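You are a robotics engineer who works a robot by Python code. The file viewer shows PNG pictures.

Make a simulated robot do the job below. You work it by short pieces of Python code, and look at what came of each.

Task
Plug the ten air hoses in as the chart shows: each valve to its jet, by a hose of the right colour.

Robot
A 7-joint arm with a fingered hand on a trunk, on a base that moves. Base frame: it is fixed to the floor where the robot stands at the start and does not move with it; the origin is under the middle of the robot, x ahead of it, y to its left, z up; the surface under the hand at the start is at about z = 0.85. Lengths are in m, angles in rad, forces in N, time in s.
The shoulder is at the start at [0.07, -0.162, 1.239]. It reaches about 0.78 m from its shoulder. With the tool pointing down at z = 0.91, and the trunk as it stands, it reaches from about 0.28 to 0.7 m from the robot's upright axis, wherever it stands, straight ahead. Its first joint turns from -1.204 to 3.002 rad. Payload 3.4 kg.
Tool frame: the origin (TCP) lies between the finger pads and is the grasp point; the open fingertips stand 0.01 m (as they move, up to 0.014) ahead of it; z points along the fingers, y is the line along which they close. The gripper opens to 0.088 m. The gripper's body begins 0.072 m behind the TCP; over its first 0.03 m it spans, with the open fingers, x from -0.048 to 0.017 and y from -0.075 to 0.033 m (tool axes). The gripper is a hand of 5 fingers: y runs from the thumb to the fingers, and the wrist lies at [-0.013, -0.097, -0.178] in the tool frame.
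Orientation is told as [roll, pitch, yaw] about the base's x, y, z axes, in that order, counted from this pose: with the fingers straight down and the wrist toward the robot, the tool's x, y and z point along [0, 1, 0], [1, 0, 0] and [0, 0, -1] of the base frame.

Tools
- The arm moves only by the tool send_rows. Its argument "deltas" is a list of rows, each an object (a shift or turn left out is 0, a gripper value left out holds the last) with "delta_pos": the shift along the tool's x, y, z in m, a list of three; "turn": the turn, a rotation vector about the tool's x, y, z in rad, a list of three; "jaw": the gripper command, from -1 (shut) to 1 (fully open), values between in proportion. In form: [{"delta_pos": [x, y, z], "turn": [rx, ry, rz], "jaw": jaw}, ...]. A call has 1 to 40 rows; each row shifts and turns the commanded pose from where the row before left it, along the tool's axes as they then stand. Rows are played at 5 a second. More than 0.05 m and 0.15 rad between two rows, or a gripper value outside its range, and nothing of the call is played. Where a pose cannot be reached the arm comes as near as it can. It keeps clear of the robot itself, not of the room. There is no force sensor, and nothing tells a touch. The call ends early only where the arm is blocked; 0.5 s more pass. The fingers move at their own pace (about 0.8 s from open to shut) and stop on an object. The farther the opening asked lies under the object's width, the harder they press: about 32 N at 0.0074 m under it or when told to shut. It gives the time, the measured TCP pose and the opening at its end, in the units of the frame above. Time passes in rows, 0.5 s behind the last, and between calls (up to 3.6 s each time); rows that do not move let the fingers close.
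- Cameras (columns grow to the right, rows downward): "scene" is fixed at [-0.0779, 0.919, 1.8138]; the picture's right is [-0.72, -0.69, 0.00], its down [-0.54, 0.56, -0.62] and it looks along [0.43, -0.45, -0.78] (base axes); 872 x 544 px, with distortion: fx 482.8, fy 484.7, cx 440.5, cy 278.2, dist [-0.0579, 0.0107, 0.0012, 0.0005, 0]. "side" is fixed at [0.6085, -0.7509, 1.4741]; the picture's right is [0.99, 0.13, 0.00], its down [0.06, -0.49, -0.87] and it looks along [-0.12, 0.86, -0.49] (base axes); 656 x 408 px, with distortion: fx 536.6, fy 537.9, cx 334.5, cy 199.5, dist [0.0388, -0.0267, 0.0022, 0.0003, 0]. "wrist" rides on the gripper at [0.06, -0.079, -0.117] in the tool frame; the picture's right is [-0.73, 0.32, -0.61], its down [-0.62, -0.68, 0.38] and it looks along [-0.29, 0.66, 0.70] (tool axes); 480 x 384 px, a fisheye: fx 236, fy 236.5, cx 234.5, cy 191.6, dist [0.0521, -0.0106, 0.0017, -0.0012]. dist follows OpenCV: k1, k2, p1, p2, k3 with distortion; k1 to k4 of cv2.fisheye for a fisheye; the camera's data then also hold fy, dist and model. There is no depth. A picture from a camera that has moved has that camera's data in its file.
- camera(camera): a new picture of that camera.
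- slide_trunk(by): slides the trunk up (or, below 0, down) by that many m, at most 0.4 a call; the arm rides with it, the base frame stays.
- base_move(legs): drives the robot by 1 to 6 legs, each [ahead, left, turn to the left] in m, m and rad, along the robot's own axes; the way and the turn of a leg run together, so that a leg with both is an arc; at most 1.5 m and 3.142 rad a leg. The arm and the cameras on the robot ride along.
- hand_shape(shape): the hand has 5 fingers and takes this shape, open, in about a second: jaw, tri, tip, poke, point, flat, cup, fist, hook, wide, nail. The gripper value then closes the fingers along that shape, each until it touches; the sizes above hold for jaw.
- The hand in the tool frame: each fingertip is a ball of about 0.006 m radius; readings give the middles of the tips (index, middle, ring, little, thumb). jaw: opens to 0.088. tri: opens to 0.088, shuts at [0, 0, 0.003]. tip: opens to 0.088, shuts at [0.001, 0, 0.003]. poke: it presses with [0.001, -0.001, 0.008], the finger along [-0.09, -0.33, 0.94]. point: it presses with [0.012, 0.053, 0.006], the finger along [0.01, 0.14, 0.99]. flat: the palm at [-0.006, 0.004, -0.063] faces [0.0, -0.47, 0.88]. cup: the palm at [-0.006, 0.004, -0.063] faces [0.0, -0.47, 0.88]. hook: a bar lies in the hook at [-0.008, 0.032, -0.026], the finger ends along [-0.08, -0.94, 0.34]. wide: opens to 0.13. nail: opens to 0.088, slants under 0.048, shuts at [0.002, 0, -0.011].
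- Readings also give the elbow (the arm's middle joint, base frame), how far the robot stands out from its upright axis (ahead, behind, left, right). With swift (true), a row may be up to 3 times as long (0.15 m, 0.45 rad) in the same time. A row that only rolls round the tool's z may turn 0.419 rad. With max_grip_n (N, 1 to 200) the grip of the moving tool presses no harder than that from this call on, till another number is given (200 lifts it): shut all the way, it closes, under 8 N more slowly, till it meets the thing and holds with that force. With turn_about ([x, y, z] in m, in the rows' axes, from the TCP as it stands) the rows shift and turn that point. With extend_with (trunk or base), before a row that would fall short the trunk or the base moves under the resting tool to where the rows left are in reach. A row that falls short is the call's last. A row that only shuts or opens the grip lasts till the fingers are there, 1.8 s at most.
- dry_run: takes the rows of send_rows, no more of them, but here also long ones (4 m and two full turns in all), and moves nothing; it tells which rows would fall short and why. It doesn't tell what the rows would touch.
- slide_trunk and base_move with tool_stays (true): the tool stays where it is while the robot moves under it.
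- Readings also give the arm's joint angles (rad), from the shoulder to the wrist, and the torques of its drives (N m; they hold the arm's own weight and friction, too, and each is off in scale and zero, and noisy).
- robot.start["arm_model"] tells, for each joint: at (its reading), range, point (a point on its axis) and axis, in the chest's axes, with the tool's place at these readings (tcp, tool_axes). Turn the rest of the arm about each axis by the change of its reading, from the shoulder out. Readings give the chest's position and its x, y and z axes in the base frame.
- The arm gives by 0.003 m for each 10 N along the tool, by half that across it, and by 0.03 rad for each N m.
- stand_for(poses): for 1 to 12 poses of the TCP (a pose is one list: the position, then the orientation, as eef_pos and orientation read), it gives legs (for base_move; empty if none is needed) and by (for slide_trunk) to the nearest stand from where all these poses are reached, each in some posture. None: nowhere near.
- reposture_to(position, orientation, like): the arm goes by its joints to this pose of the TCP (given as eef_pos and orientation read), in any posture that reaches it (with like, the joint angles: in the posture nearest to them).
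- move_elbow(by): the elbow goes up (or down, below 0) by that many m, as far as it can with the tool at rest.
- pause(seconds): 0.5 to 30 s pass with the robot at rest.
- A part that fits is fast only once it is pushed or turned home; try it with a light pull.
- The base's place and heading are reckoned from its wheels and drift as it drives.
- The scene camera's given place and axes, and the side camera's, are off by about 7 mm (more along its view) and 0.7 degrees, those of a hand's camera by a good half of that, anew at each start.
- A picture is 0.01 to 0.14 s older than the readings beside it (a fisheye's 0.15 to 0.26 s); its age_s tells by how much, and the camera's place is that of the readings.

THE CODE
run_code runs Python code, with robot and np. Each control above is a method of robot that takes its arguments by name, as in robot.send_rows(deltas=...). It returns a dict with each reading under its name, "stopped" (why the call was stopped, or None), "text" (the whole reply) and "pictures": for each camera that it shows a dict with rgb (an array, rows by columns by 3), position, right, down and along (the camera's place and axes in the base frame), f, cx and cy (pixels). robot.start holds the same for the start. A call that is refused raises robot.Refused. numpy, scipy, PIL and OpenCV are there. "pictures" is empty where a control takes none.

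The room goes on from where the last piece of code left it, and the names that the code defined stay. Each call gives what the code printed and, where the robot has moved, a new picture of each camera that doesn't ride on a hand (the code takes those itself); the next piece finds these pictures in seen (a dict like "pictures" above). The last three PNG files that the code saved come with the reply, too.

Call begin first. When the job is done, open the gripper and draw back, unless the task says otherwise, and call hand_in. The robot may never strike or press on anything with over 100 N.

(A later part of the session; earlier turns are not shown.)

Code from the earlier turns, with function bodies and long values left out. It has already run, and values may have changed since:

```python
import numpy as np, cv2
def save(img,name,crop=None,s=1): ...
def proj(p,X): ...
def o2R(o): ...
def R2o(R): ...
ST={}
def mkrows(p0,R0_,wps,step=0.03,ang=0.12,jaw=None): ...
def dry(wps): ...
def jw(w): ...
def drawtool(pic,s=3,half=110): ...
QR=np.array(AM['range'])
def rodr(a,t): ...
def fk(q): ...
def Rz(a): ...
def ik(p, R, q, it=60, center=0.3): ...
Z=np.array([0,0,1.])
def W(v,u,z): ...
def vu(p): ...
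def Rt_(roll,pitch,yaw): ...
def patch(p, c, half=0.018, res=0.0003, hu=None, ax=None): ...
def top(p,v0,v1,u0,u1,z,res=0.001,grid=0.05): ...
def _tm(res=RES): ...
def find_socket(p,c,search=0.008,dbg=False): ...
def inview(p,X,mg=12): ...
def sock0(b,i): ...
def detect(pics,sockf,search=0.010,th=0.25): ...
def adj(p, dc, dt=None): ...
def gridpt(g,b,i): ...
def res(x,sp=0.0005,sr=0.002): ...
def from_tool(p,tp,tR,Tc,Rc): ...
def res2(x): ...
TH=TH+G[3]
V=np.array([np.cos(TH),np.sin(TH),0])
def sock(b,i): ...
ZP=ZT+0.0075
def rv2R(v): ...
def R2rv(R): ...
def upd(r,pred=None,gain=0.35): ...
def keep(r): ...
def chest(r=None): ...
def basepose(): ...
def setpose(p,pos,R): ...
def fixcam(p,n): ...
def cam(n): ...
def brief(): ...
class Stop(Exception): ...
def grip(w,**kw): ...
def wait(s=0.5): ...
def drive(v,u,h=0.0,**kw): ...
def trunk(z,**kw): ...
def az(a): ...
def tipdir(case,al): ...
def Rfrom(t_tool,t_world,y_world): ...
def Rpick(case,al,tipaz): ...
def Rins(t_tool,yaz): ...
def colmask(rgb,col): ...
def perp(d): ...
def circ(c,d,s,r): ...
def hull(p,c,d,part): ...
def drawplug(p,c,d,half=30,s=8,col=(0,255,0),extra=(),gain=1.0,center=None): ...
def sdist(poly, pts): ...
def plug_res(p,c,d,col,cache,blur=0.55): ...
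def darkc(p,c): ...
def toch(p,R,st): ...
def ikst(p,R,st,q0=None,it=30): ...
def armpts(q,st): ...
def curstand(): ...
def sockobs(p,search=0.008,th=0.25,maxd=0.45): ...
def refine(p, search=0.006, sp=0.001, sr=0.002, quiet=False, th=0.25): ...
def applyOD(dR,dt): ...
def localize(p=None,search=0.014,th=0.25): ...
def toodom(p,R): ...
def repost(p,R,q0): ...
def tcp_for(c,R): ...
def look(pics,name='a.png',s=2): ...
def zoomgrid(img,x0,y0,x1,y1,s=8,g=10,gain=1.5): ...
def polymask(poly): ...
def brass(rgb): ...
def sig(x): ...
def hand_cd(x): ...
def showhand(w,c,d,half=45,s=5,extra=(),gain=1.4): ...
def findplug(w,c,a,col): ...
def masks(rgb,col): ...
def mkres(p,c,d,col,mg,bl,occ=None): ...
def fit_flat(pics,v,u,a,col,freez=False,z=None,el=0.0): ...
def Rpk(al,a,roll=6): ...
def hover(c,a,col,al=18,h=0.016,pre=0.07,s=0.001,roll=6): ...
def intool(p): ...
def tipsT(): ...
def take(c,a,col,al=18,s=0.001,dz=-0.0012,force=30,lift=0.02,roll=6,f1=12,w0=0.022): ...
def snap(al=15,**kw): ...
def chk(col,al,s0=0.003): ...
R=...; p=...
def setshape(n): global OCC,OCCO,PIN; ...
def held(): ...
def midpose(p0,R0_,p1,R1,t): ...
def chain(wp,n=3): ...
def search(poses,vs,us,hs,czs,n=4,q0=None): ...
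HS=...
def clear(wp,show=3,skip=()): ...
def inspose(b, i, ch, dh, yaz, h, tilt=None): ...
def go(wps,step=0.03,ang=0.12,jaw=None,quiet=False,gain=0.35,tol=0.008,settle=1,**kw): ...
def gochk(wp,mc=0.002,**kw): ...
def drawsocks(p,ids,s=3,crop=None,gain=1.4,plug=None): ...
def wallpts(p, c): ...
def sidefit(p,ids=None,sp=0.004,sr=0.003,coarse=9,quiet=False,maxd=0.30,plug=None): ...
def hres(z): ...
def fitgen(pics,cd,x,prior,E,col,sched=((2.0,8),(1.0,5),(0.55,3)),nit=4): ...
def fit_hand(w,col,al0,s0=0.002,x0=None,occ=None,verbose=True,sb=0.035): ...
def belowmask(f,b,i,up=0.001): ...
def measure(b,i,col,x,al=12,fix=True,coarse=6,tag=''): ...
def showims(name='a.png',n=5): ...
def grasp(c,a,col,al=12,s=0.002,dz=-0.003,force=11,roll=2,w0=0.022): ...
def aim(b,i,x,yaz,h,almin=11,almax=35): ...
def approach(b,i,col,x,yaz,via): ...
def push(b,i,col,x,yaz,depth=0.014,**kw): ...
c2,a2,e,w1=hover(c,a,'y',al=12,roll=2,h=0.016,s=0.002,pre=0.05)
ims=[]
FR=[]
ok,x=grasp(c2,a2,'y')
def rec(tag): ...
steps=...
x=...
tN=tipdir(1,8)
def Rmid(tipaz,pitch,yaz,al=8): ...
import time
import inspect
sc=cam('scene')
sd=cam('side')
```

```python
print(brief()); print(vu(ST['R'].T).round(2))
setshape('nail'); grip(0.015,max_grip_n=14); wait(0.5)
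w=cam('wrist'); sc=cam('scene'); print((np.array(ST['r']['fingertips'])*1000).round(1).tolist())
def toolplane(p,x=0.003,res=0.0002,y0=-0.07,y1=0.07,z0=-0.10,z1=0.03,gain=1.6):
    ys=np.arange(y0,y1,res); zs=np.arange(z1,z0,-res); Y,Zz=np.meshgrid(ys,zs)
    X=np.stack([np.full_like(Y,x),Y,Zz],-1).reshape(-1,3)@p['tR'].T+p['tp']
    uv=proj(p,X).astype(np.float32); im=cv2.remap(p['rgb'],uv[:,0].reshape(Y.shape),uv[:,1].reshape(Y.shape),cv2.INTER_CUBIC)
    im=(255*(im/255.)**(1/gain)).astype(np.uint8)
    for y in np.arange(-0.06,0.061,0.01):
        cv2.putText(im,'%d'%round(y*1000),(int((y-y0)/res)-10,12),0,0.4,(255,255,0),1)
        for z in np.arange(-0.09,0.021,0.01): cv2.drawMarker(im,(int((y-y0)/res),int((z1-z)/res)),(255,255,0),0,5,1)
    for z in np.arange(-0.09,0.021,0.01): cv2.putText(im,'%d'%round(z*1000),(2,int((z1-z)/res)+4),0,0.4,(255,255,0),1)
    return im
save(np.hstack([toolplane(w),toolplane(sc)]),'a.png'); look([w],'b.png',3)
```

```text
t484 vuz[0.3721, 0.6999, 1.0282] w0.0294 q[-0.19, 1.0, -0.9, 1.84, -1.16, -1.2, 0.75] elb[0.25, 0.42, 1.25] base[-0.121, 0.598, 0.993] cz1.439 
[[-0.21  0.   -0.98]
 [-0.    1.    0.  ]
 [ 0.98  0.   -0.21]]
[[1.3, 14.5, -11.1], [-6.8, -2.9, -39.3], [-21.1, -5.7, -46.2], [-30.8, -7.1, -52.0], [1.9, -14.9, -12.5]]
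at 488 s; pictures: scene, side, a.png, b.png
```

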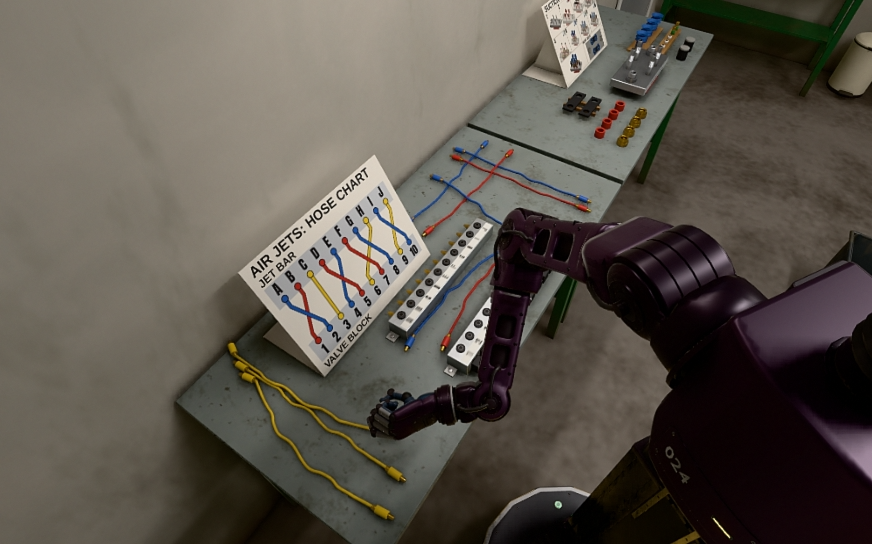

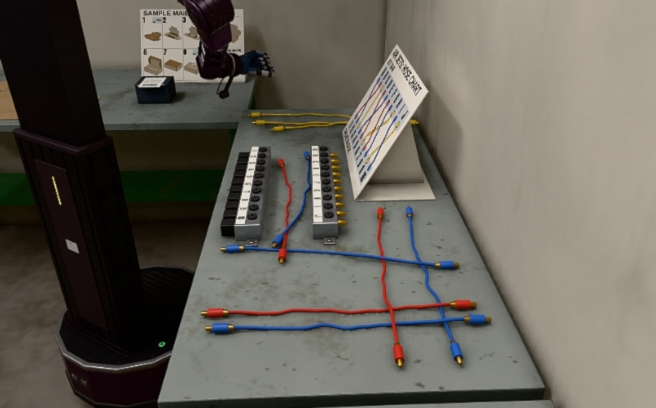

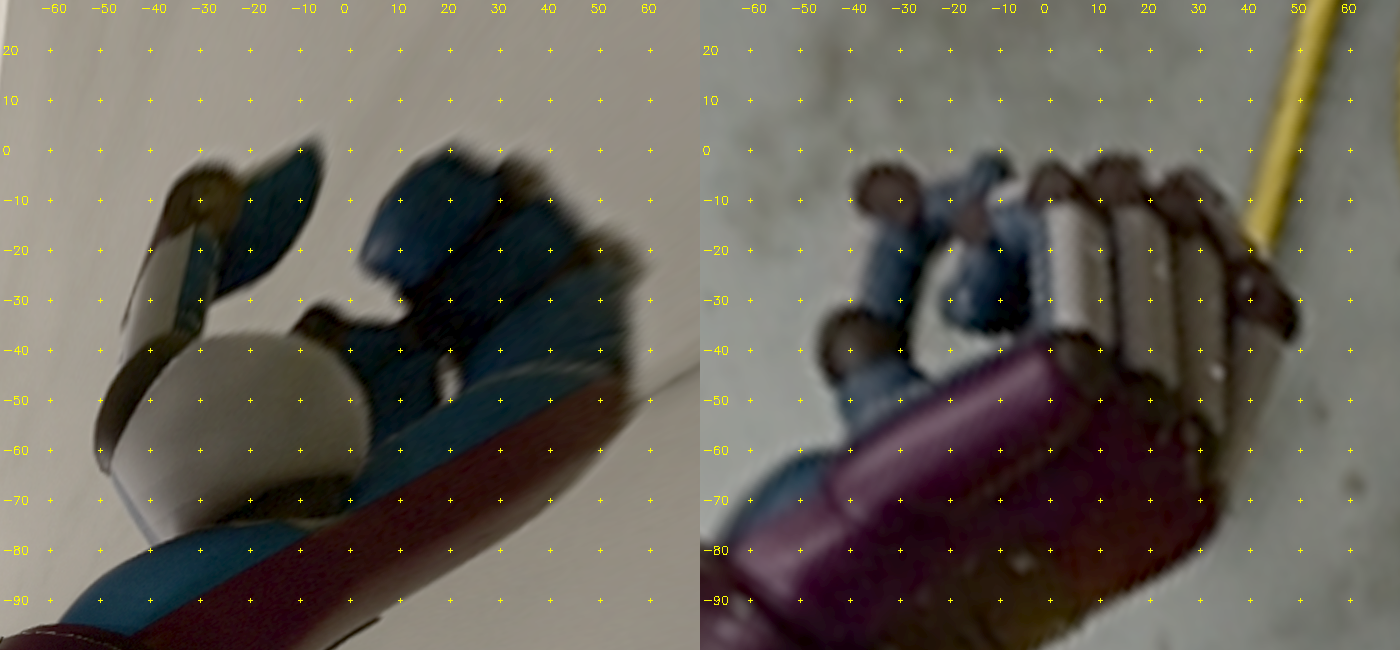

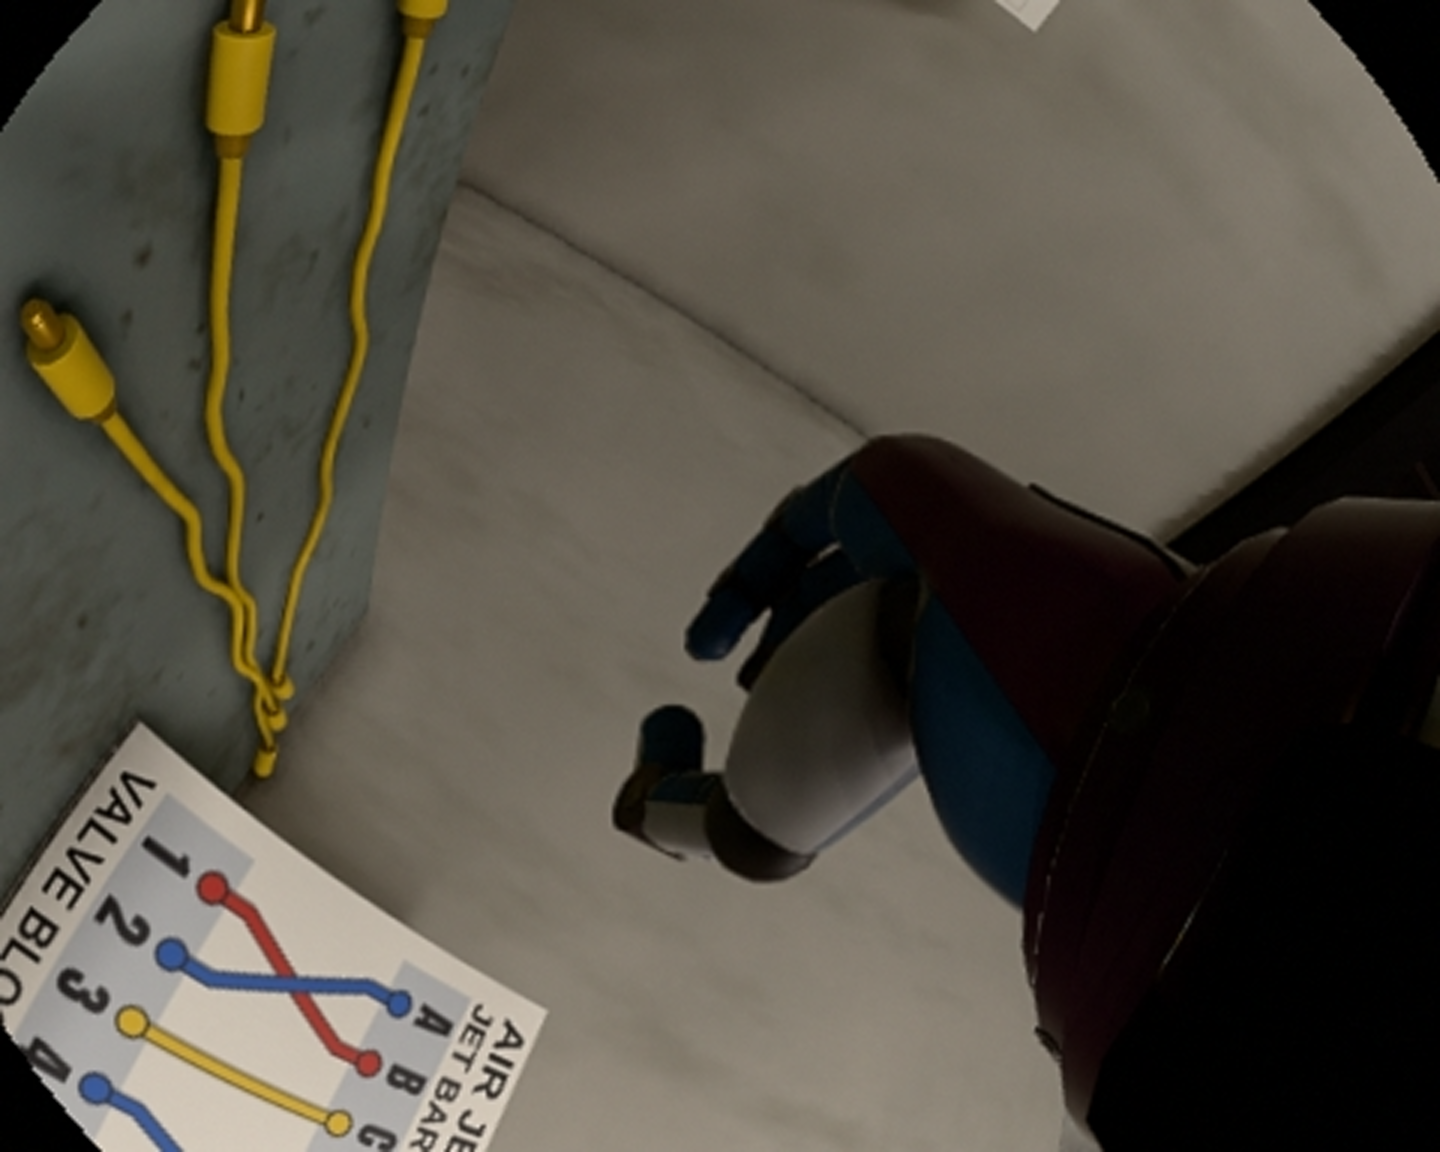

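```python
print(QR.round(2).tolist())
def P_pick(v,u,a,al=15): R=Rpk(al,a,0); return (tcp_for(W(v,u,ZP),R),R)
def P_ins(b,i,yaz,al=11,h=0.0): R=Rins(tipdir(1,al),yaz); return (tcp_for(sock(b,i)+(0.015+h)*Z,R),R)
t0=time.time()
def s2(poses,vs,us,hs,czs,n=3,q0=None):
    out=[]
    for v in vs:
      for u in us:
        for h in hs:
          for cz in czs:
            st=(v,u,h,cz); sh=W(v,u,cz)+Rz(TH+h)@np.array([0.07,-0.162,0])
            ds=[np.linalg.norm(p+R@np.array([-0.013,-0.097,-0.178])-sh) for p,R in poses]
            if max(ds)>0.585 or min(ds)<0.25: continue
            q=q0; sc=9; qs=[]
            for p,R in poses:
                s,q=ikst(p,R,st,q,it=15); sc=min(sc,s); qs.append(q)
                if sc<-0.1: break
            out.append((sc,st,qs))
    out.sort(key=lambda t:-t[0])
    for sc,st,qs in out[:n]: print('  ',round(sc,2),np.round(st,2),np.round(qs[0],1).tolist(),np.round(qs[-1],1).tolist(),'elb',armpts(qs[-1],st)[3].round(2).tolist())
    return out
HSX=[-0.6,0,0.6,1.2,1.8]
for nm,ps,us in [('Q jet A y8',[P_ins(1,0,8)],[0.45,0.62]),('Q jet E y8',[P_ins(1,4,8)],[0.45,0.62]),('Q jet E y15',[P_ins(1,4,15)],[0.45,0.62]),
   ('P valve y170',[P_ins(0,4,170)],[-0.3,-0.15,0,0.15,0.3]),('P valve y113',[P_ins(0,4,113)],[-0.15,0,0.15,0.3]),('P jet y120',[P_ins(1,4,120)],[-0.15,0,0.15,0.3]),
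   ('P2 pick 255',[P_pick(0.41,0.0,255)],[-0.45,-0.3,-0.15,0,0.15]),('P2 pick 285',[P_pick(0.6,0.0,285)],[-0.45,-0.3,-0.15,0,0.15])]:
    print(nm); s2(ps,[-0.15,-0.05,0.05],us,HSX,[1.1,1.27,1.44]); print(round(time.time()-t0))
```

```text
[[-1.15, 2.97], [-0.4, 2.57], [-2.57, 2.57], [0.03, 2.51], [-2.86, 2.86], [-1.41, 1.41], [-3.0, 3.0]]
Q jet A y8
   0.32 [-0.05  0.62  1.8   1.27] [-0.0, 1.3, -2.2, 1.5, 0.9, -1.0, 2.3] [-0.0, 1.3, -2.2, 1.5, 0.9, -1.0, 2.3] elb [0.37, 0.77, 1.16]
   0.25 [-0.15  0.62  1.8   1.27] [-0.9, 0.4, 1.1, 1.1, -0.5, -1.1, 0.6] [-0.9, 0.4, 1.1, 1.1, -0.5, -1.1, 0.6] elb [0.17, 0.55, 1.09]
   0.24 [-0.15  0.45  1.8   1.27] [-0.1, 1.4, -1.6, 1.2, 1.1, -1.2, 1.5] [-0.1, 1.4, -1.6, 1.2, 1.1, -1.2, 1.5] elb [0.28, 0.61, 1.2]
1
Q jet E y8
   0.39 [-0.15  0.62  1.2   1.27] [-0.8, 0.7, 0.7, 1.1, -0.6, -1.0, 0.6] [-0.8, 0.7, 0.7, 1.1, -0.6, -1.0, 0.6] elb [0.16, 0.42, 1.09]
   0.37 [-0.15  0.62  0.    1.27] [0.8, 0.2, -1.0, 0.6, -0.7, -1.0, 0.5] [0.8, 0.2, -1.0, 0.6, -0.7, -1.0, 0.5] elb [0.16, 0.41, 1.08]
   0.34 [-0.05  0.45  1.8   1.27] [-0.1, 1.3, -2.1, 1.6, 0.9, -1.1, 2.3] [-0.1, 1.3, -2.1, 1.6, 0.9, -1.1, 2.3] elb [0.38, 0.6, 1.17]
3
Q jet E y15
   0.43 [-0.15  0.62  0.    1.27] [0.8, 0.3, -1.0, 0.8, -0.8, -1.0, 0.5] [0.8, 0.3, -1.0, 0.8, -0.8, -1.0, 0.5] elb [0.14, 0.38, 1.07]
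   0.4 [ 0.05  0.62 -0.6   1.27] [0.4, 0.1, -1.0, 1.4, -1.0, -1.0, 0.1] [0.4, 0.1, -1.0, 1.4, -1.0, -1.0, 0.1] elb [0.12, 0.36, 0.99]
   0.39 [-0.15  0.62  1.2   1.27] [-0.8, 0.6, 0.8, 1.2, -0.7, -0.9, 0.5] [-0.8, 0.6, 0.8, 1.2, -0.7, -0.9, 0.5] elb [0.14, 0.41, 1.08]
4
P valve y170
   0.93 [ 0.05 -0.3   1.2   1.1 ] [0.9, 0.5, -0.9, 1.3, -1.4, 0.4, 0.8] [0.9, 0.5, -0.9, 1.3, -1.4, 0.4, 0.8] elb [0.43, -0.13, 0.94]
   0.84 [ 0.05 -0.15  1.2   1.27] [0.2, 0.5, -0.4, 1.5, -1.2, 0.6, 0.2] [0.2, 0.5, -0.4, 1.5, -1.2, 0.6, 0.2] elb [0.37, -0.13, 1.0]
   0.82 [ 0.05 -0.3   1.8   1.1 ] [-0.1, 1.0, 0.2, 1.7, -1.3, 0.3, 0.9] [-0.1, 1.0, 0.2, 1.7, -1.3, 0.3, 0.9] elb [0.45, -0.13, 0.95]
7
P valve y113
   0.84 [-0.15  0.    0.6   1.27] [0.5, 0.4, -1.1, 1.5, -0.9, -0.4, 0.2] [0.5, 0.4, -1.1, 1.5, -0.9, -0.4, 0.2] elb [0.19, -0.09, 1.02]
   0.82 [-0.15  0.3   0.    1.27] [0.2, 0.4, -0.6, 1.6, -1.3, 0.5, 0.3] [0.2, 0.4, -0.6, 1.6, -1.3, 0.5, 0.3] elb [0.01, 0.03, 0.99]
   0.82 [-0.15 -0.15  1.2   1.27] [0.4, 0.7, -0.8, 1.4, -0.9, -0.6, 0.4] [0.4, 0.7, -0.8, 1.4, -0.9, -0.6, 0.4] elb [0.23, -0.09, 1.05]
10
P jet y120
   1.16 [-0.15 -0.15  1.2   1.1 ] [1.0, 1.1, -1.2, 1.2, -0.6, -0.1, 0.6] [1.0, 1.1, -1.2, 1.2, -0.6, -0.1, 0.6] elb [0.32, -0.1, 1.02]
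   1.04 [-0.15  0.    0.6   1.1 ] [1.2, 0.6, -1.4, 1.2, -1.1, -0.0, 1.0] [1.2, 0.6, -1.4, 1.2, -1.1, -0.0, 1.0] elb [0.29, -0.09, 1.01]
   0.96 [-0.15  0.15  0.6   1.1 ] [0.6, 0.9, -0.6, 1.6, -1.4, 0.4, 0.9] [0.6, 0.9, -0.6, 1.6, -1.4, 0.4, 0.9] elb [0.24, -0.05, 0.94]
12
P2 pick 255
   0.72 [ 0.05 -0.15  1.8   1.27] [-0.2, 1.7, -1.4, 1.7, 0.2, 0.7, 0.4] [-0.2, 1.7, -1.4, 1.7, 0.2, 0.7, 0.4] elb [0.49, 0.03, 1.28]
   0.55 [0.05 0.15 1.2  1.44] [-0.2, 1.1, -1.1, 1.0, -0.7, 0.9, 0.5] [-0.2, 1.1, -1.1, 1.0, -0.7, 0.9, 0.5] elb [0.45, 0.03, 1.27]
   0.42 [ 0.05 -0.3   1.8   1.27] [-0.7, 1.4, -0.1, 1.4, -0.7, 1.0, 1.3] [-0.7, 1.4, -0.1, 1.4, -0.7, 1.0, 1.3] elb [0.49, -0.14, 1.21]
14
P2 pick 285
   0.13 [0.05 0.   1.8  1.27] [-0.3, 1.4, -1.8, 0.7, 0.3, 1.3, -0.2] [-0.3, 1.4, -1.8, 0.7, 0.3, 1.3, -0.2] elb [0.49, 0.14, 1.18]
   0.03 [0.05 0.15 1.2  1.27] [0.6, 1.5, -1.8, 1.0, 2.3, -1.2, -3.0] [0.6, 1.5, -1.8, 1.0, 2.3, -1.2, -3.0] elb [0.52, 0.07, 1.22]
   -0.41 [0.05 0.   1.2  1.1 ] [-0.4, 2.0, -0.5, 1.4, -0.7, 1.4, 0.5] [-0.4, 2.0, -0.5, 1.4, -0.7, 1.4, 0.5] elb [0.52, -0.03, 1.19]
15
at 488 s; pictures: none, as the robot has not moved
```

```python
def Ryp(tipaz,pitch,al=15): return Rmid(tipaz,pitch,tipaz-90,al)
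def Pm(v,u,z,tipaz,pitch,al=15): R=Ryp(tipaz,pitch,al); return (tcp_for(W(v,u,z),R),R)
path1=[P_pick(0.435,0.49,100),Pm(0.44,0.50,0.95,110,0),Pm(0.45,0.49,0.97,150,15),Pm(0.47,0.48,0.98,195,45),Pm(0.50,0.46,0.97,210,90),P_ins(1,0,120,13)]
o=s2(path1,[-0.15,-0.08,0.0],[0.15,0.3,0.4,0.5,0.6],[0,0.3,0.6,0.9,1.2],[1.2,1.32,1.44],n=8)
path2=[P_pick(0.416,0.45,95),Pm(0.42,0.48,0.95,110,0),Pm(0.40,0.48,0.97,150,15),Pm(0.37,0.47,0.98,190,45),Pm(0.35,0.46,0.97,203,90),P_ins(0,0,113,13)]
o2=s2(path2,[-0.15,-0.08,0.0],[0.15,0.3,0.4,0.5,0.6],[0,0.3,0.6,0.9,1.2],[1.2,1.32,1.44],n=8)
clear(path1[1:],5); clear(path2[1:],5)
```

```text
0.55 [0.   0.4  0.6  1.44] [-0.0, 0.4, -0.6, 1.3, -0.2, -0.6, 1.4] [0.1, 0.4, -0.2, 0.8, -0.5, 0.9, -0.7] elb [0.25, 0.24, 1.16]
   0.51 [0.   0.3  0.6  1.44] [0.5, 0.4, -1.4, 1.1, -0.2, -0.8, 2.0] [0.5, 0.5, -1.5, 0.7, -2.2, -0.8, 1.8] elb [0.33, 0.19, 1.19]
   0.51 [-0.15  0.3   0.9   1.32] [0.3, 0.7, -0.5, 1.4, 0.3, -0.8, 1.3] [0.5, 1.0, -1.3, 0.9, 0.9, 0.7, -1.0] elb [0.27, 0.19, 1.15]
   0.51 [0.   0.3  1.2  1.44] [-0.3, 0.4, -0.1, 1.4, -0.3, -0.7, 1.6] [-0.2, 0.2, 0.7, 0.9, -0.9, 0.9, -0.6] elb [0.23, 0.24, 1.14]
   0.51 [-0.08  0.4   0.9   1.32] [-0.3, 0.9, -0.3, 1.8, 0.1, -0.8, 1.5] [-0.3, 0.9, -0.2, 1.3, 0.2, 0.6, -0.8] elb [0.25, 0.17, 1.13]
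   0.5 [0.   0.3  0.9  1.44] [-0.0, 0.4, -0.4, 1.3, -0.3, -0.7, 1.5] [-0.0, 0.2, 0.3, 0.9, -0.9, 0.8, -0.6] elb [0.24, 0.22, 1.14]
   0.46 [-0.15  0.15  1.2   1.32] [0.4, 0.7, -0.4, 1.1, 0.2, -0.8, 1.4] [0.3, 0.8, -0.5, 0.8, 0.4, 0.5, -0.8] elb [0.26, 0.15, 1.12]
   0.45 [0.   0.4  0.3  1.44] [0.6, 0.4, -1.7, 1.2, -0.2, -0.7, 2.1] [0.3, 0.2, -0.3, 0.5, -0.8, 1.0, -0.7] elb [0.25, 0.26, 1.16]
   0.69 [0.   0.5  0.   1.44] [0.2, 0.4, -1.0, 1.2, 0.0, -0.5, 1.1] [-0.1, 0.4, -0.7, 1.2, -0.5, 0.7, -0.8] elb [0.07, 0.23, 1.15]
   0.68 [-0.15  0.4   0.6   1.44] [0.3, 0.5, -0.7, 0.9, 0.1, -0.4, 1.2] [-0.1, 0.3, -0.1, 0.9, -0.6, 0.7, -0.7] elb [0.06, 0.24, 1.15]
   0.66 [-0.15  0.5   0.3   1.32] [0.5, 0.7, -0.9, 1.4, 0.5, -0.7, 1.0] [0.3, 1.0, -1.1, 1.5, 0.6, 0.5, -1.2] elb [0.1, 0.16, 1.13]
   0.64 [-0.08  0.3   0.9   1.44] [0.0, 0.4, -0.3, 1.2, -0.2, -0.6, 1.5] [-0.1, 0.6, -0.8, 1.2, -2.0, -0.7, 1.3] elb [0.21, 0.15, 1.17]
   0.64 [-0.15  0.5   0.    1.32] [0.7, 0.4, -1.1, 1.2, 0.5, -0.7, 0.8] [0.9, 0.7, -1.8, 1.4, 0.9, 0.6, -1.3] elb [0.11, 0.17, 1.15]
   0.63 [-0.08  0.5   0.3   1.44] [0.2, 0.5, -0.8, 1.1, 0.1, -0.4, 1.2] [-0.1, 0.5, -0.4, 1.0, -0.4, 0.8, -0.8] elb [0.07, 0.25, 1.16]
   0.59 [-0.15  0.3   0.9   1.44] [0.4, 0.7, -1.0, 0.9, -0.1, -0.5, 2.0] [0.1, 0.7, -1.1, 1.0, -2.0, -0.8, 1.5] elb [0.18, 0.18, 1.19]
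   0.59 [-0.15  0.5   0.6   1.32] [0.0, 1.0, -0.5, 1.6, 0.4, -0.6, 1.3] [-0.4, 1.0, -0.5, 1.6, 0.7, 0.6, -1.3] elb [0.11, 0.17, 1.15]
clear [('jet', 8, 'idip', '32/32'), ('jsock', 8, 'idip', '32/32'), ('table', 15, 'cam', '32/32'), ('noz', 29, 'thip', '32/32'), ('vsock', 34, 'wrist', '32/32')]
clear [('coil', 4, 'cam', '31/31'), ('valve', 8, 'idip', '31/31'), ('vsock', 9, 'idip', '31/31'), ('table', 15, 'cam', '31/31'), ('jet', 54, 'mdip', '0/31')]
at 488 s; pictures: none, as the robot has not moved
```

```python
HS_T=dict(HS)
HS.update({'thmcp':((0.002,-0.040,-0.039),0.009),'thip':((0.002,-0.034,-0.011),0.007),'idip':((0.003,0.032,-0.012),0.007),'ipip':((0.006,0.044,-0.03),0.008),
 'mdip':((-0.008,0.008,-0.025),0.007),'mpip':((-0.008,0.028,-0.026),0.007),'rpip':((-0.023,0.022,-0.028),0.007)})
grip(0.028)
R1_=Ryp(150,30); gochk([(W(0.37,0.68,1.15),ST['R']),(W(0.33,0.62,1.15),R1_)])
drive(-0.08,0.40,0.85); trunk(1.36)
p,R=Pm(0.42,0.47,1.04,100,0)
repost(p,R,[-0.1,0.9,-0.4,1.7,0.1,-0.8,1.5]); wait(0.5)
w=cam('wrist'); w=localize(w); look([w],'a.png',3); save(top(w,0.30,0.56,0.25,0.60,ZP,0.0004,0.02),'b.png')
```

```text
would fall short: row 3, 4 (row 3: joint 4 at its end (1 is at the shoulder); short by 0.019 m and 0.297 rad; the last pose is in reach with the trunk moved by -0.25 m; with extend_with the robot looks for a place from which the rows are in reach)

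Traceback (most recent call last):
  File "code89", line 5, in <module>
    R1_=Ryp(150,30); gochk([(W(0.37,0.68,1.15),ST['R']),(W(0.33,0.62,1.15),R1_)])
                     ~~~~~^^^^^^^^^^^^^^^^^^^^^^^^^^^^^^^^^^^^^^^^^^^^^^^^^^^^^^^
Stop
at 489 s; pictures: scene, side
```

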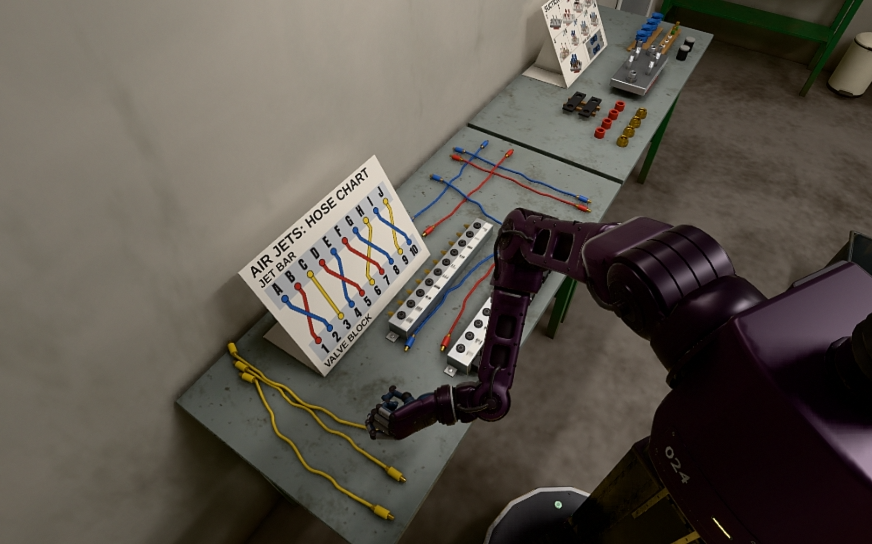

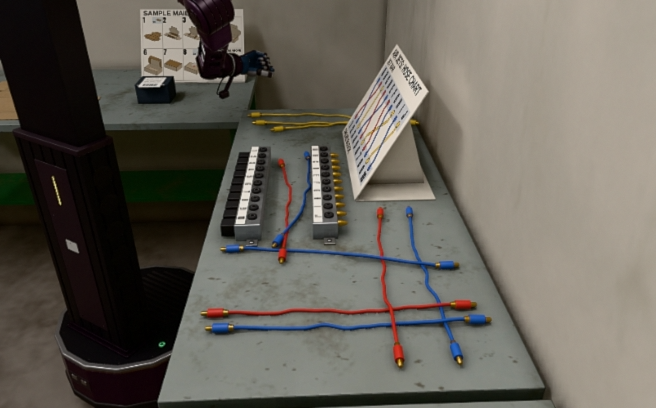

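```python
gochk([(W(0.37,0.70,1.08),ST['R'])])
drive(-0.08,0.40,0.85)
p,R=Pm(0.42,0.47,1.05,100,0)
repost(p,R,[-0.1,0.9,-0.4,1.7,0.1,-0.8,1.5]); trunk(1.37); wait(0.5)
w=cam('wrist'); w=localize(w); look([w],'a.png',3); save(top(w,0.30,0.56,0.25,0.60,ZP,0.0004,0.02),'b.png')
```

```text
t490 vuz[0.371, 0.7006, 1.0817] w0.0281 q[-0.29, 1.09, -0.75, 2.06, -1.08, -1.21, 0.62] elb[0.26, 0.4, 1.28] base[-0.121, 0.598, 0.993] cz1.440  err [1.  0.6 1.7] 0.001
drive t492 vuz[0.4195, 0.4263, 1.0809] w0.0281 q[-0.3, 1.09, -0.75, 2.06, -1.08, -1.22, 0.62] elb[0.26, 0.15, 1.28] base[-0.086, 0.399, 0.837] cz1.441 
like [-0.15  1.19 -0.49  2.03  0.19 -0.93  1.75] 0.48
repost t494 vuz[0.421, 0.4717, 1.0381] w0.0281 q[-0.18, 1.15, -0.44, 2.05, 0.2, -0.97, 1.72] elb[0.29, 0.16, 1.3] base[-0.086, 0.399, 0.837] cz1.441 
trunk t495 vuz[0.4196, 0.4724, 0.9694] w0.0281 q[-0.16, 1.16, -0.45, 2.05, 0.19, -0.97, 1.72] elb[0.29, 0.16, 1.23] base[-0.086, 0.399, 0.837] cz1.371 
localize n 2 good 2 shift [ 3.2  1.1 -0.2] yaw 0.0053 tilt [ 0.0001 -0.    ] res 0.03
at 496 s; pictures: scene, side, a.png, b.png
```

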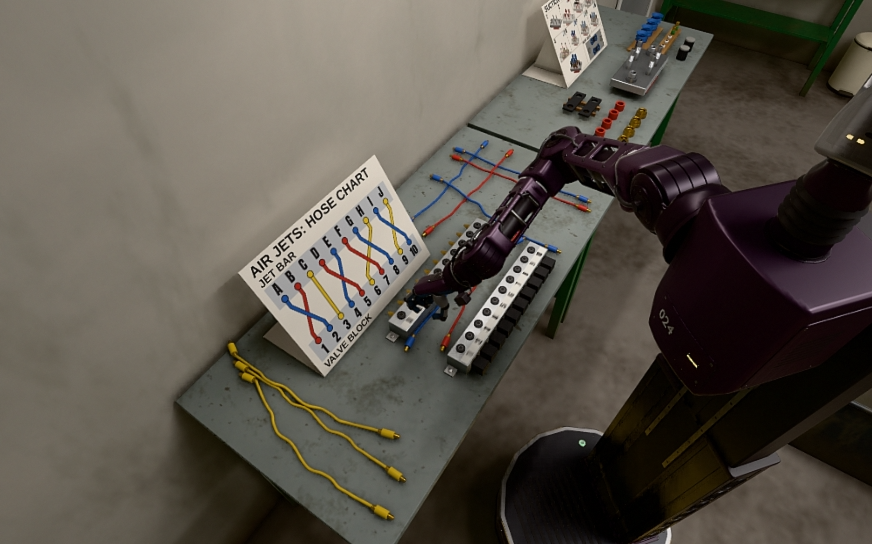

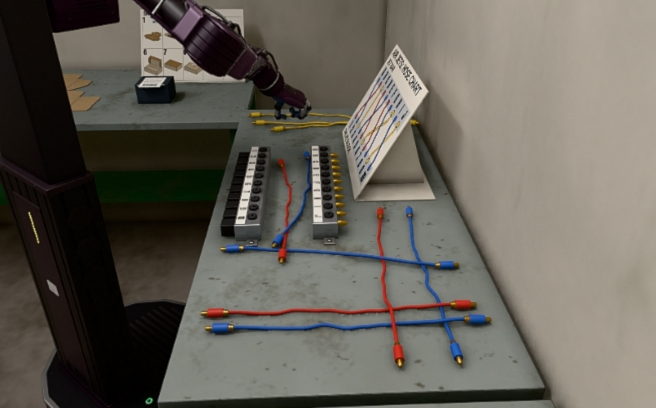

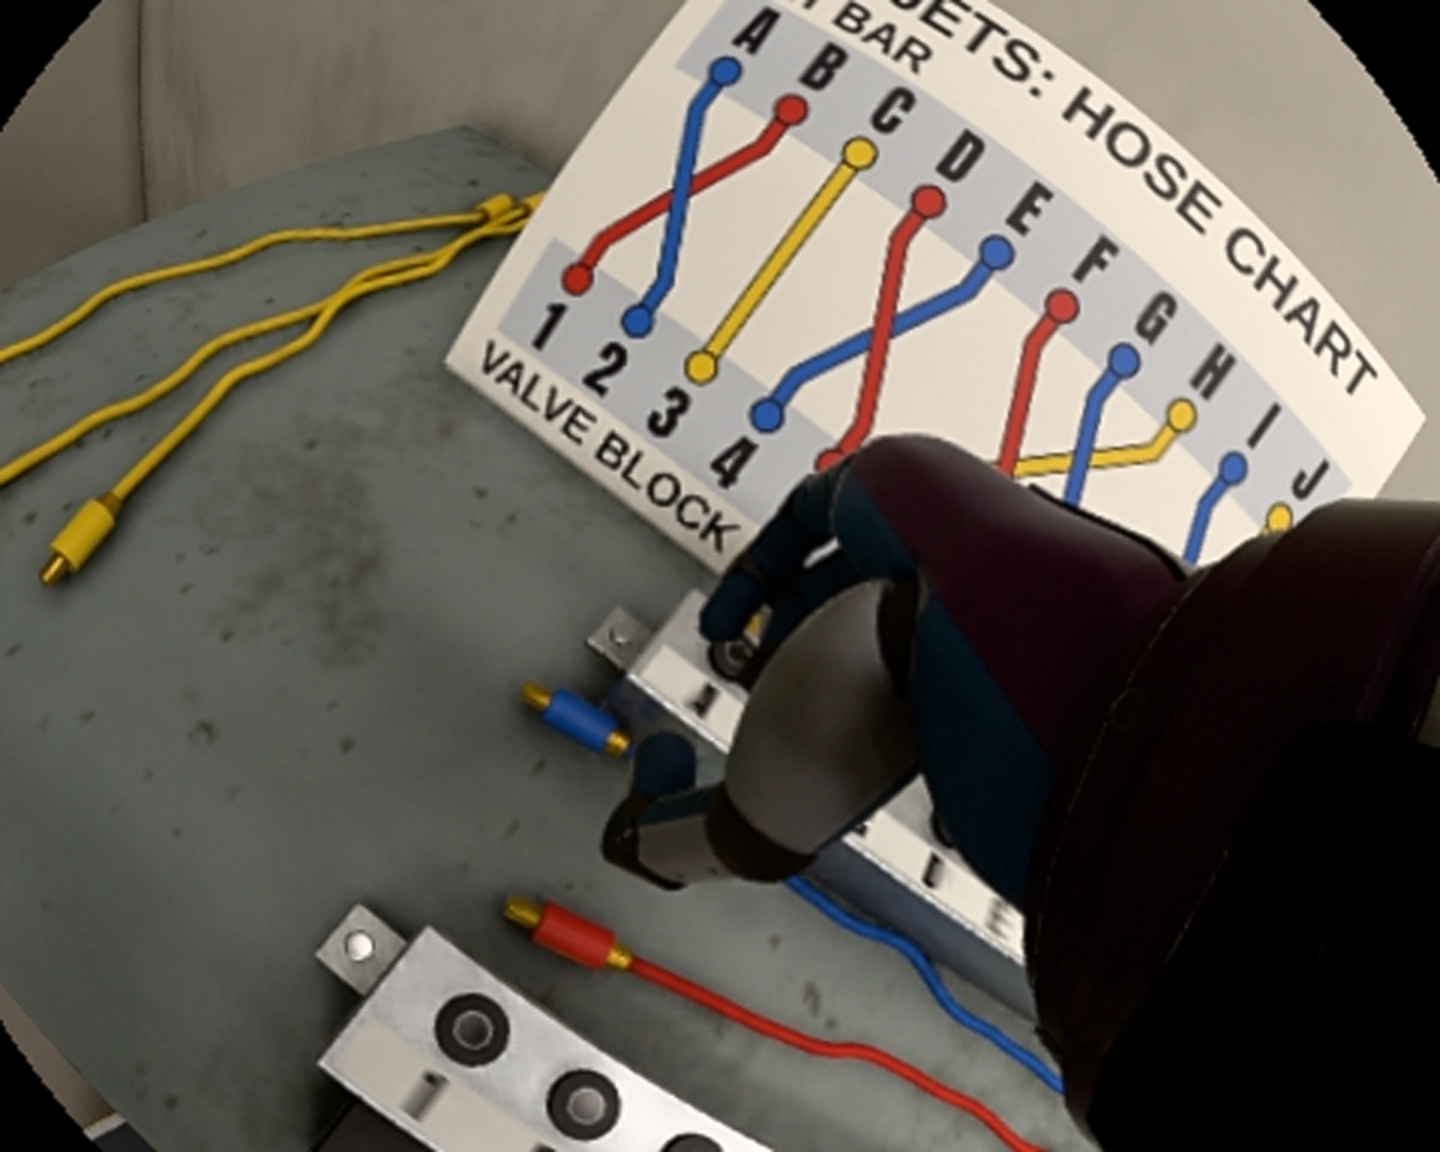

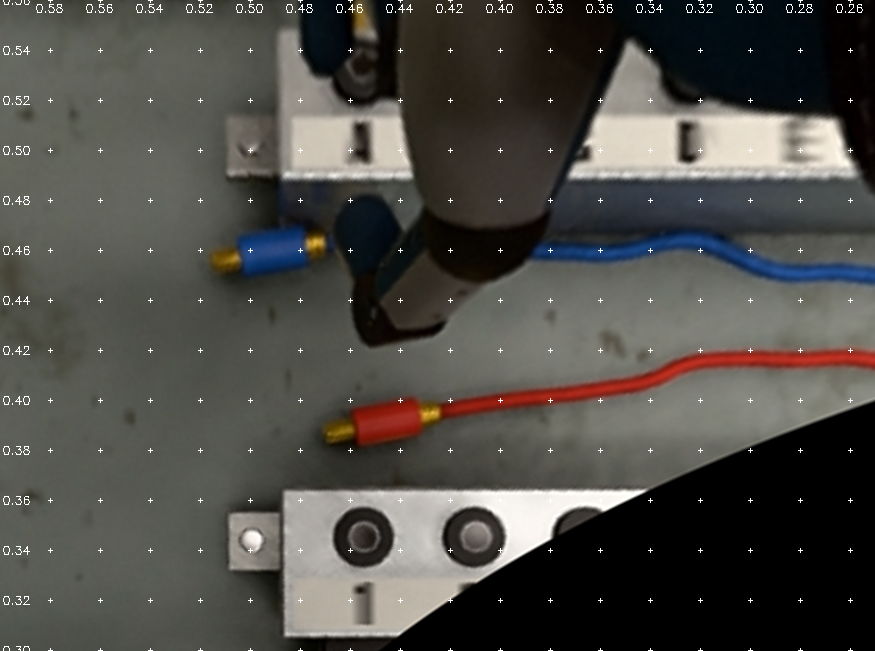

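```python
cB,dB,aB,e=fit_flat([w],0.459,0.491,100,'b'); print(vu(cB),aB,e)
cR,dR_,aR,e=fit_flat([w],0.391,0.445,100,'r'); print(vu(cR),aR,e)
keep(robot.hand_shape(shape='point')); print(ST['r']['fingertips'])
Rs=Rpk(10,90,-15); ft=np.array(ST['r']['fingertips'][0])
def FT(v,u,z,R=None): 
    R=Rs if R is None else R
    return (W(v,u,z)-R@ft,R)
go([FT(0.478,0.502,0.96),FT(0.478,0.502,0.90)],step=0.02); wait(0.5)
w=cam('wrist'); w=localize(w); sc=cam('scene'); sd=cam('side')
tipw=w['tp']+w['tR']@np.array(ST['r']['fingertips'][0]); print(vu(tipw),[vu(w['tp']+w['tR']@np.array(t)).round(3).tolist() for t in ST['r']['fingertips']])
look([w],'a.png',3)
def crop(p,X,h=60,s=5,gain=1.3): return drawplug(p,X,None,h,s,gain=gain)
save(np.hstack([crop(sc,tipw),crop(sd,tipw)]),'b.png')
```

```text
[0.4595 0.491  0.8578] 99.94942392483307 0.09081219616971146
[0.3912 0.4459 0.8578] 100.79494940133546 0.0740234345215152
[[0.0118, 0.0568, -0.002], [-0.0075, -0.0053, -0.0441], [-0.0216, -0.009, -0.0487], [-0.031, -0.0097, -0.0504], [0.0147, 0.0273, -0.0222]]
t499 vuz[0.4204, 0.4902, 0.9103] w0.0804 q[0.08, 0.95, -0.55, 1.78, 0.47, -1.14, 1.55] elb[0.29, 0.21, 1.18] base[-0.083, 0.397, 0.843] cz1.371  err [-1.7 -0.6 -0.5] 0.004
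localize n 2 good 2 shift [-1.8  1.4 -0. ] yaw 0.0009 tilt [ 0. -0.] res 0.0
[0.47   0.5041 0.8991] [[0.47, 0.504, 0.899], [0.425, 0.475, 0.956], [0.424, 0.462, 0.959], [0.424, 0.451, 0.96], [0.452, 0.502, 0.929]]
at 500 s; pictures: scene, side, a.png, b.png
```

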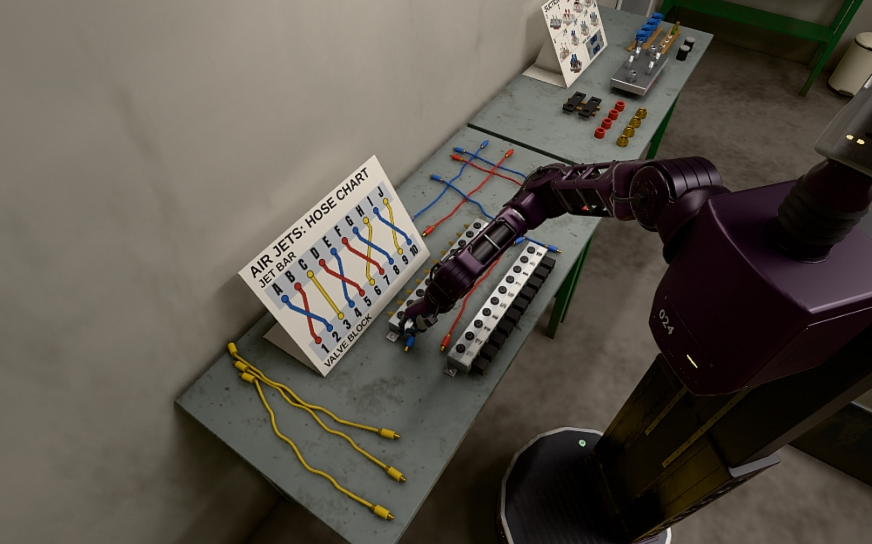

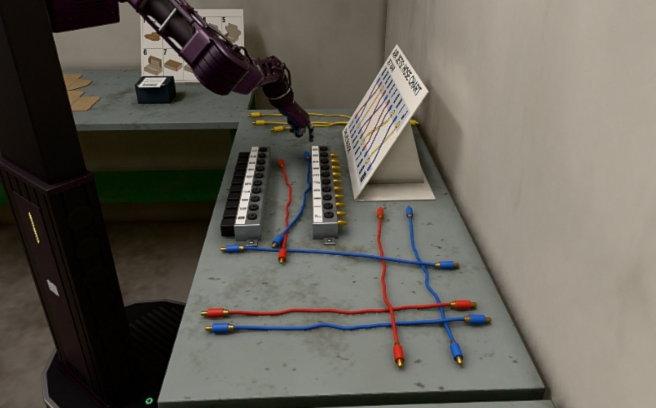

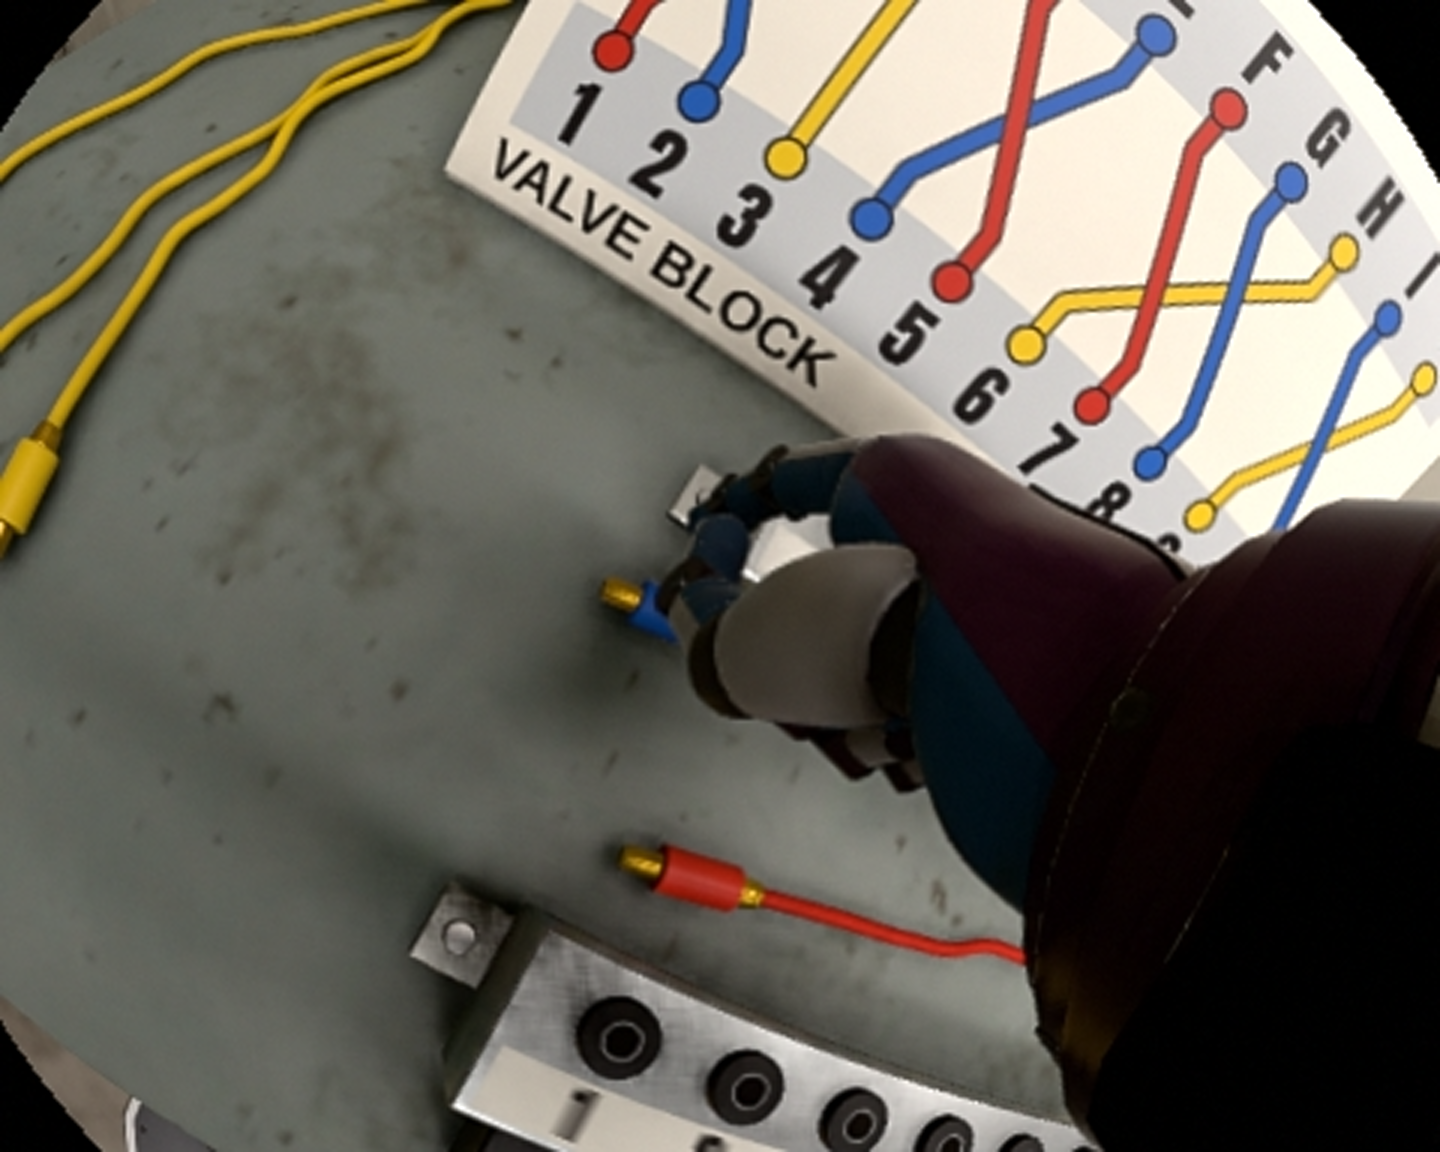

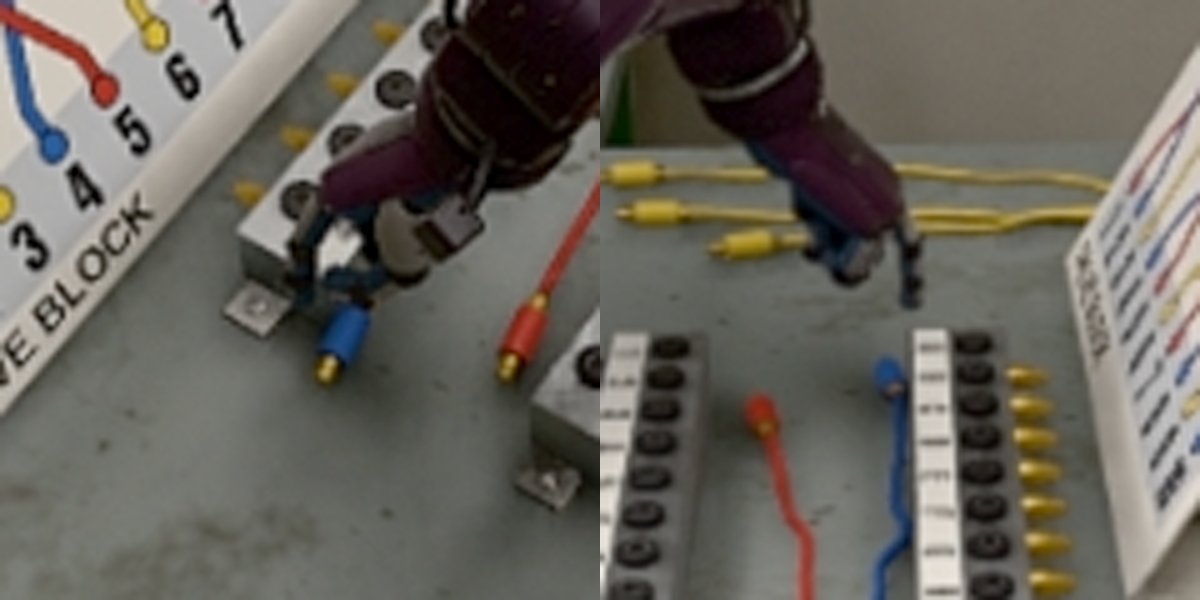

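```python
ft=np.array(ST['r']['fingertips'][0]); print(ft)
go([FT(0.479,0.502,0.895),FT(0.479,0.502,0.859)],step=0.01); w0=cam('wrist'); print(ST['r']['fingertips'][0])
go([FT(0.470,0.498,0.859),FT(0.445,0.498,0.859)],step=0.005); w1=cam('wrist')
go([FT(0.452,0.498,0.862),FT(0.452,0.52,0.93),FT(0.47,0.47,0.96)],step=0.02); 
setshape('nail'); grip(0.028)
go([Pm(0.43,0.49,0.93,105,0)]); wait(0.5); w=cam('wrist'); w=localize(w)
look([w0,w1],'a.png',2); save(top(w,0.30,0.56,0.25,0.60,ZP,0.0004,0.02),'b.png')
```

```text
[0.0125 0.052  0.0002]
t502 vuz[0.4282, 0.4877, 0.871] w0.0001 q[0.09, 0.88, -0.57, 1.61, 0.44, -1.02, 1.49] elb[0.29, 0.22, 1.17] base[-0.084, 0.398, 0.844] cz1.371  err [-0.  -1.9  0.4] 0.005
[0.0125, 0.052, 0.0002]
t503 vuz[0.3957, 0.4855, 0.8703] w0.0001 q[0.02, 0.89, -0.59, 1.73, 0.36, -1.06, 1.6] elb[0.28, 0.21, 1.16] base[-0.084, 0.398, 0.844] cz1.369  err [ 1.5 -0.2 -0.3] 0.004
t506 vuz[0.4216, 0.4586, 0.9712] w0.0001 q[-0.03, 1.18, -0.44, 1.99, 0.61, -1.16, 1.62] elb[0.31, 0.17, 1.24] base[-0.084, 0.398, 0.844] cz1.369  err [ 2.4  1.  -0.4] 0.004
t510 vuz[0.4314, 0.4917, 0.9164] w0.0287 q[-0.09, 1.0, -0.5, 1.83, 0.17, -0.83, 1.54] elb[0.28, 0.18, 1.19] base[-0.084, 0.398, 0.844] cz1.369  err [ 1.6  0.8 -2.5] 0.007
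localize: too few sockets 1
at 511 s; pictures: scene, side, a.png, b.png
```

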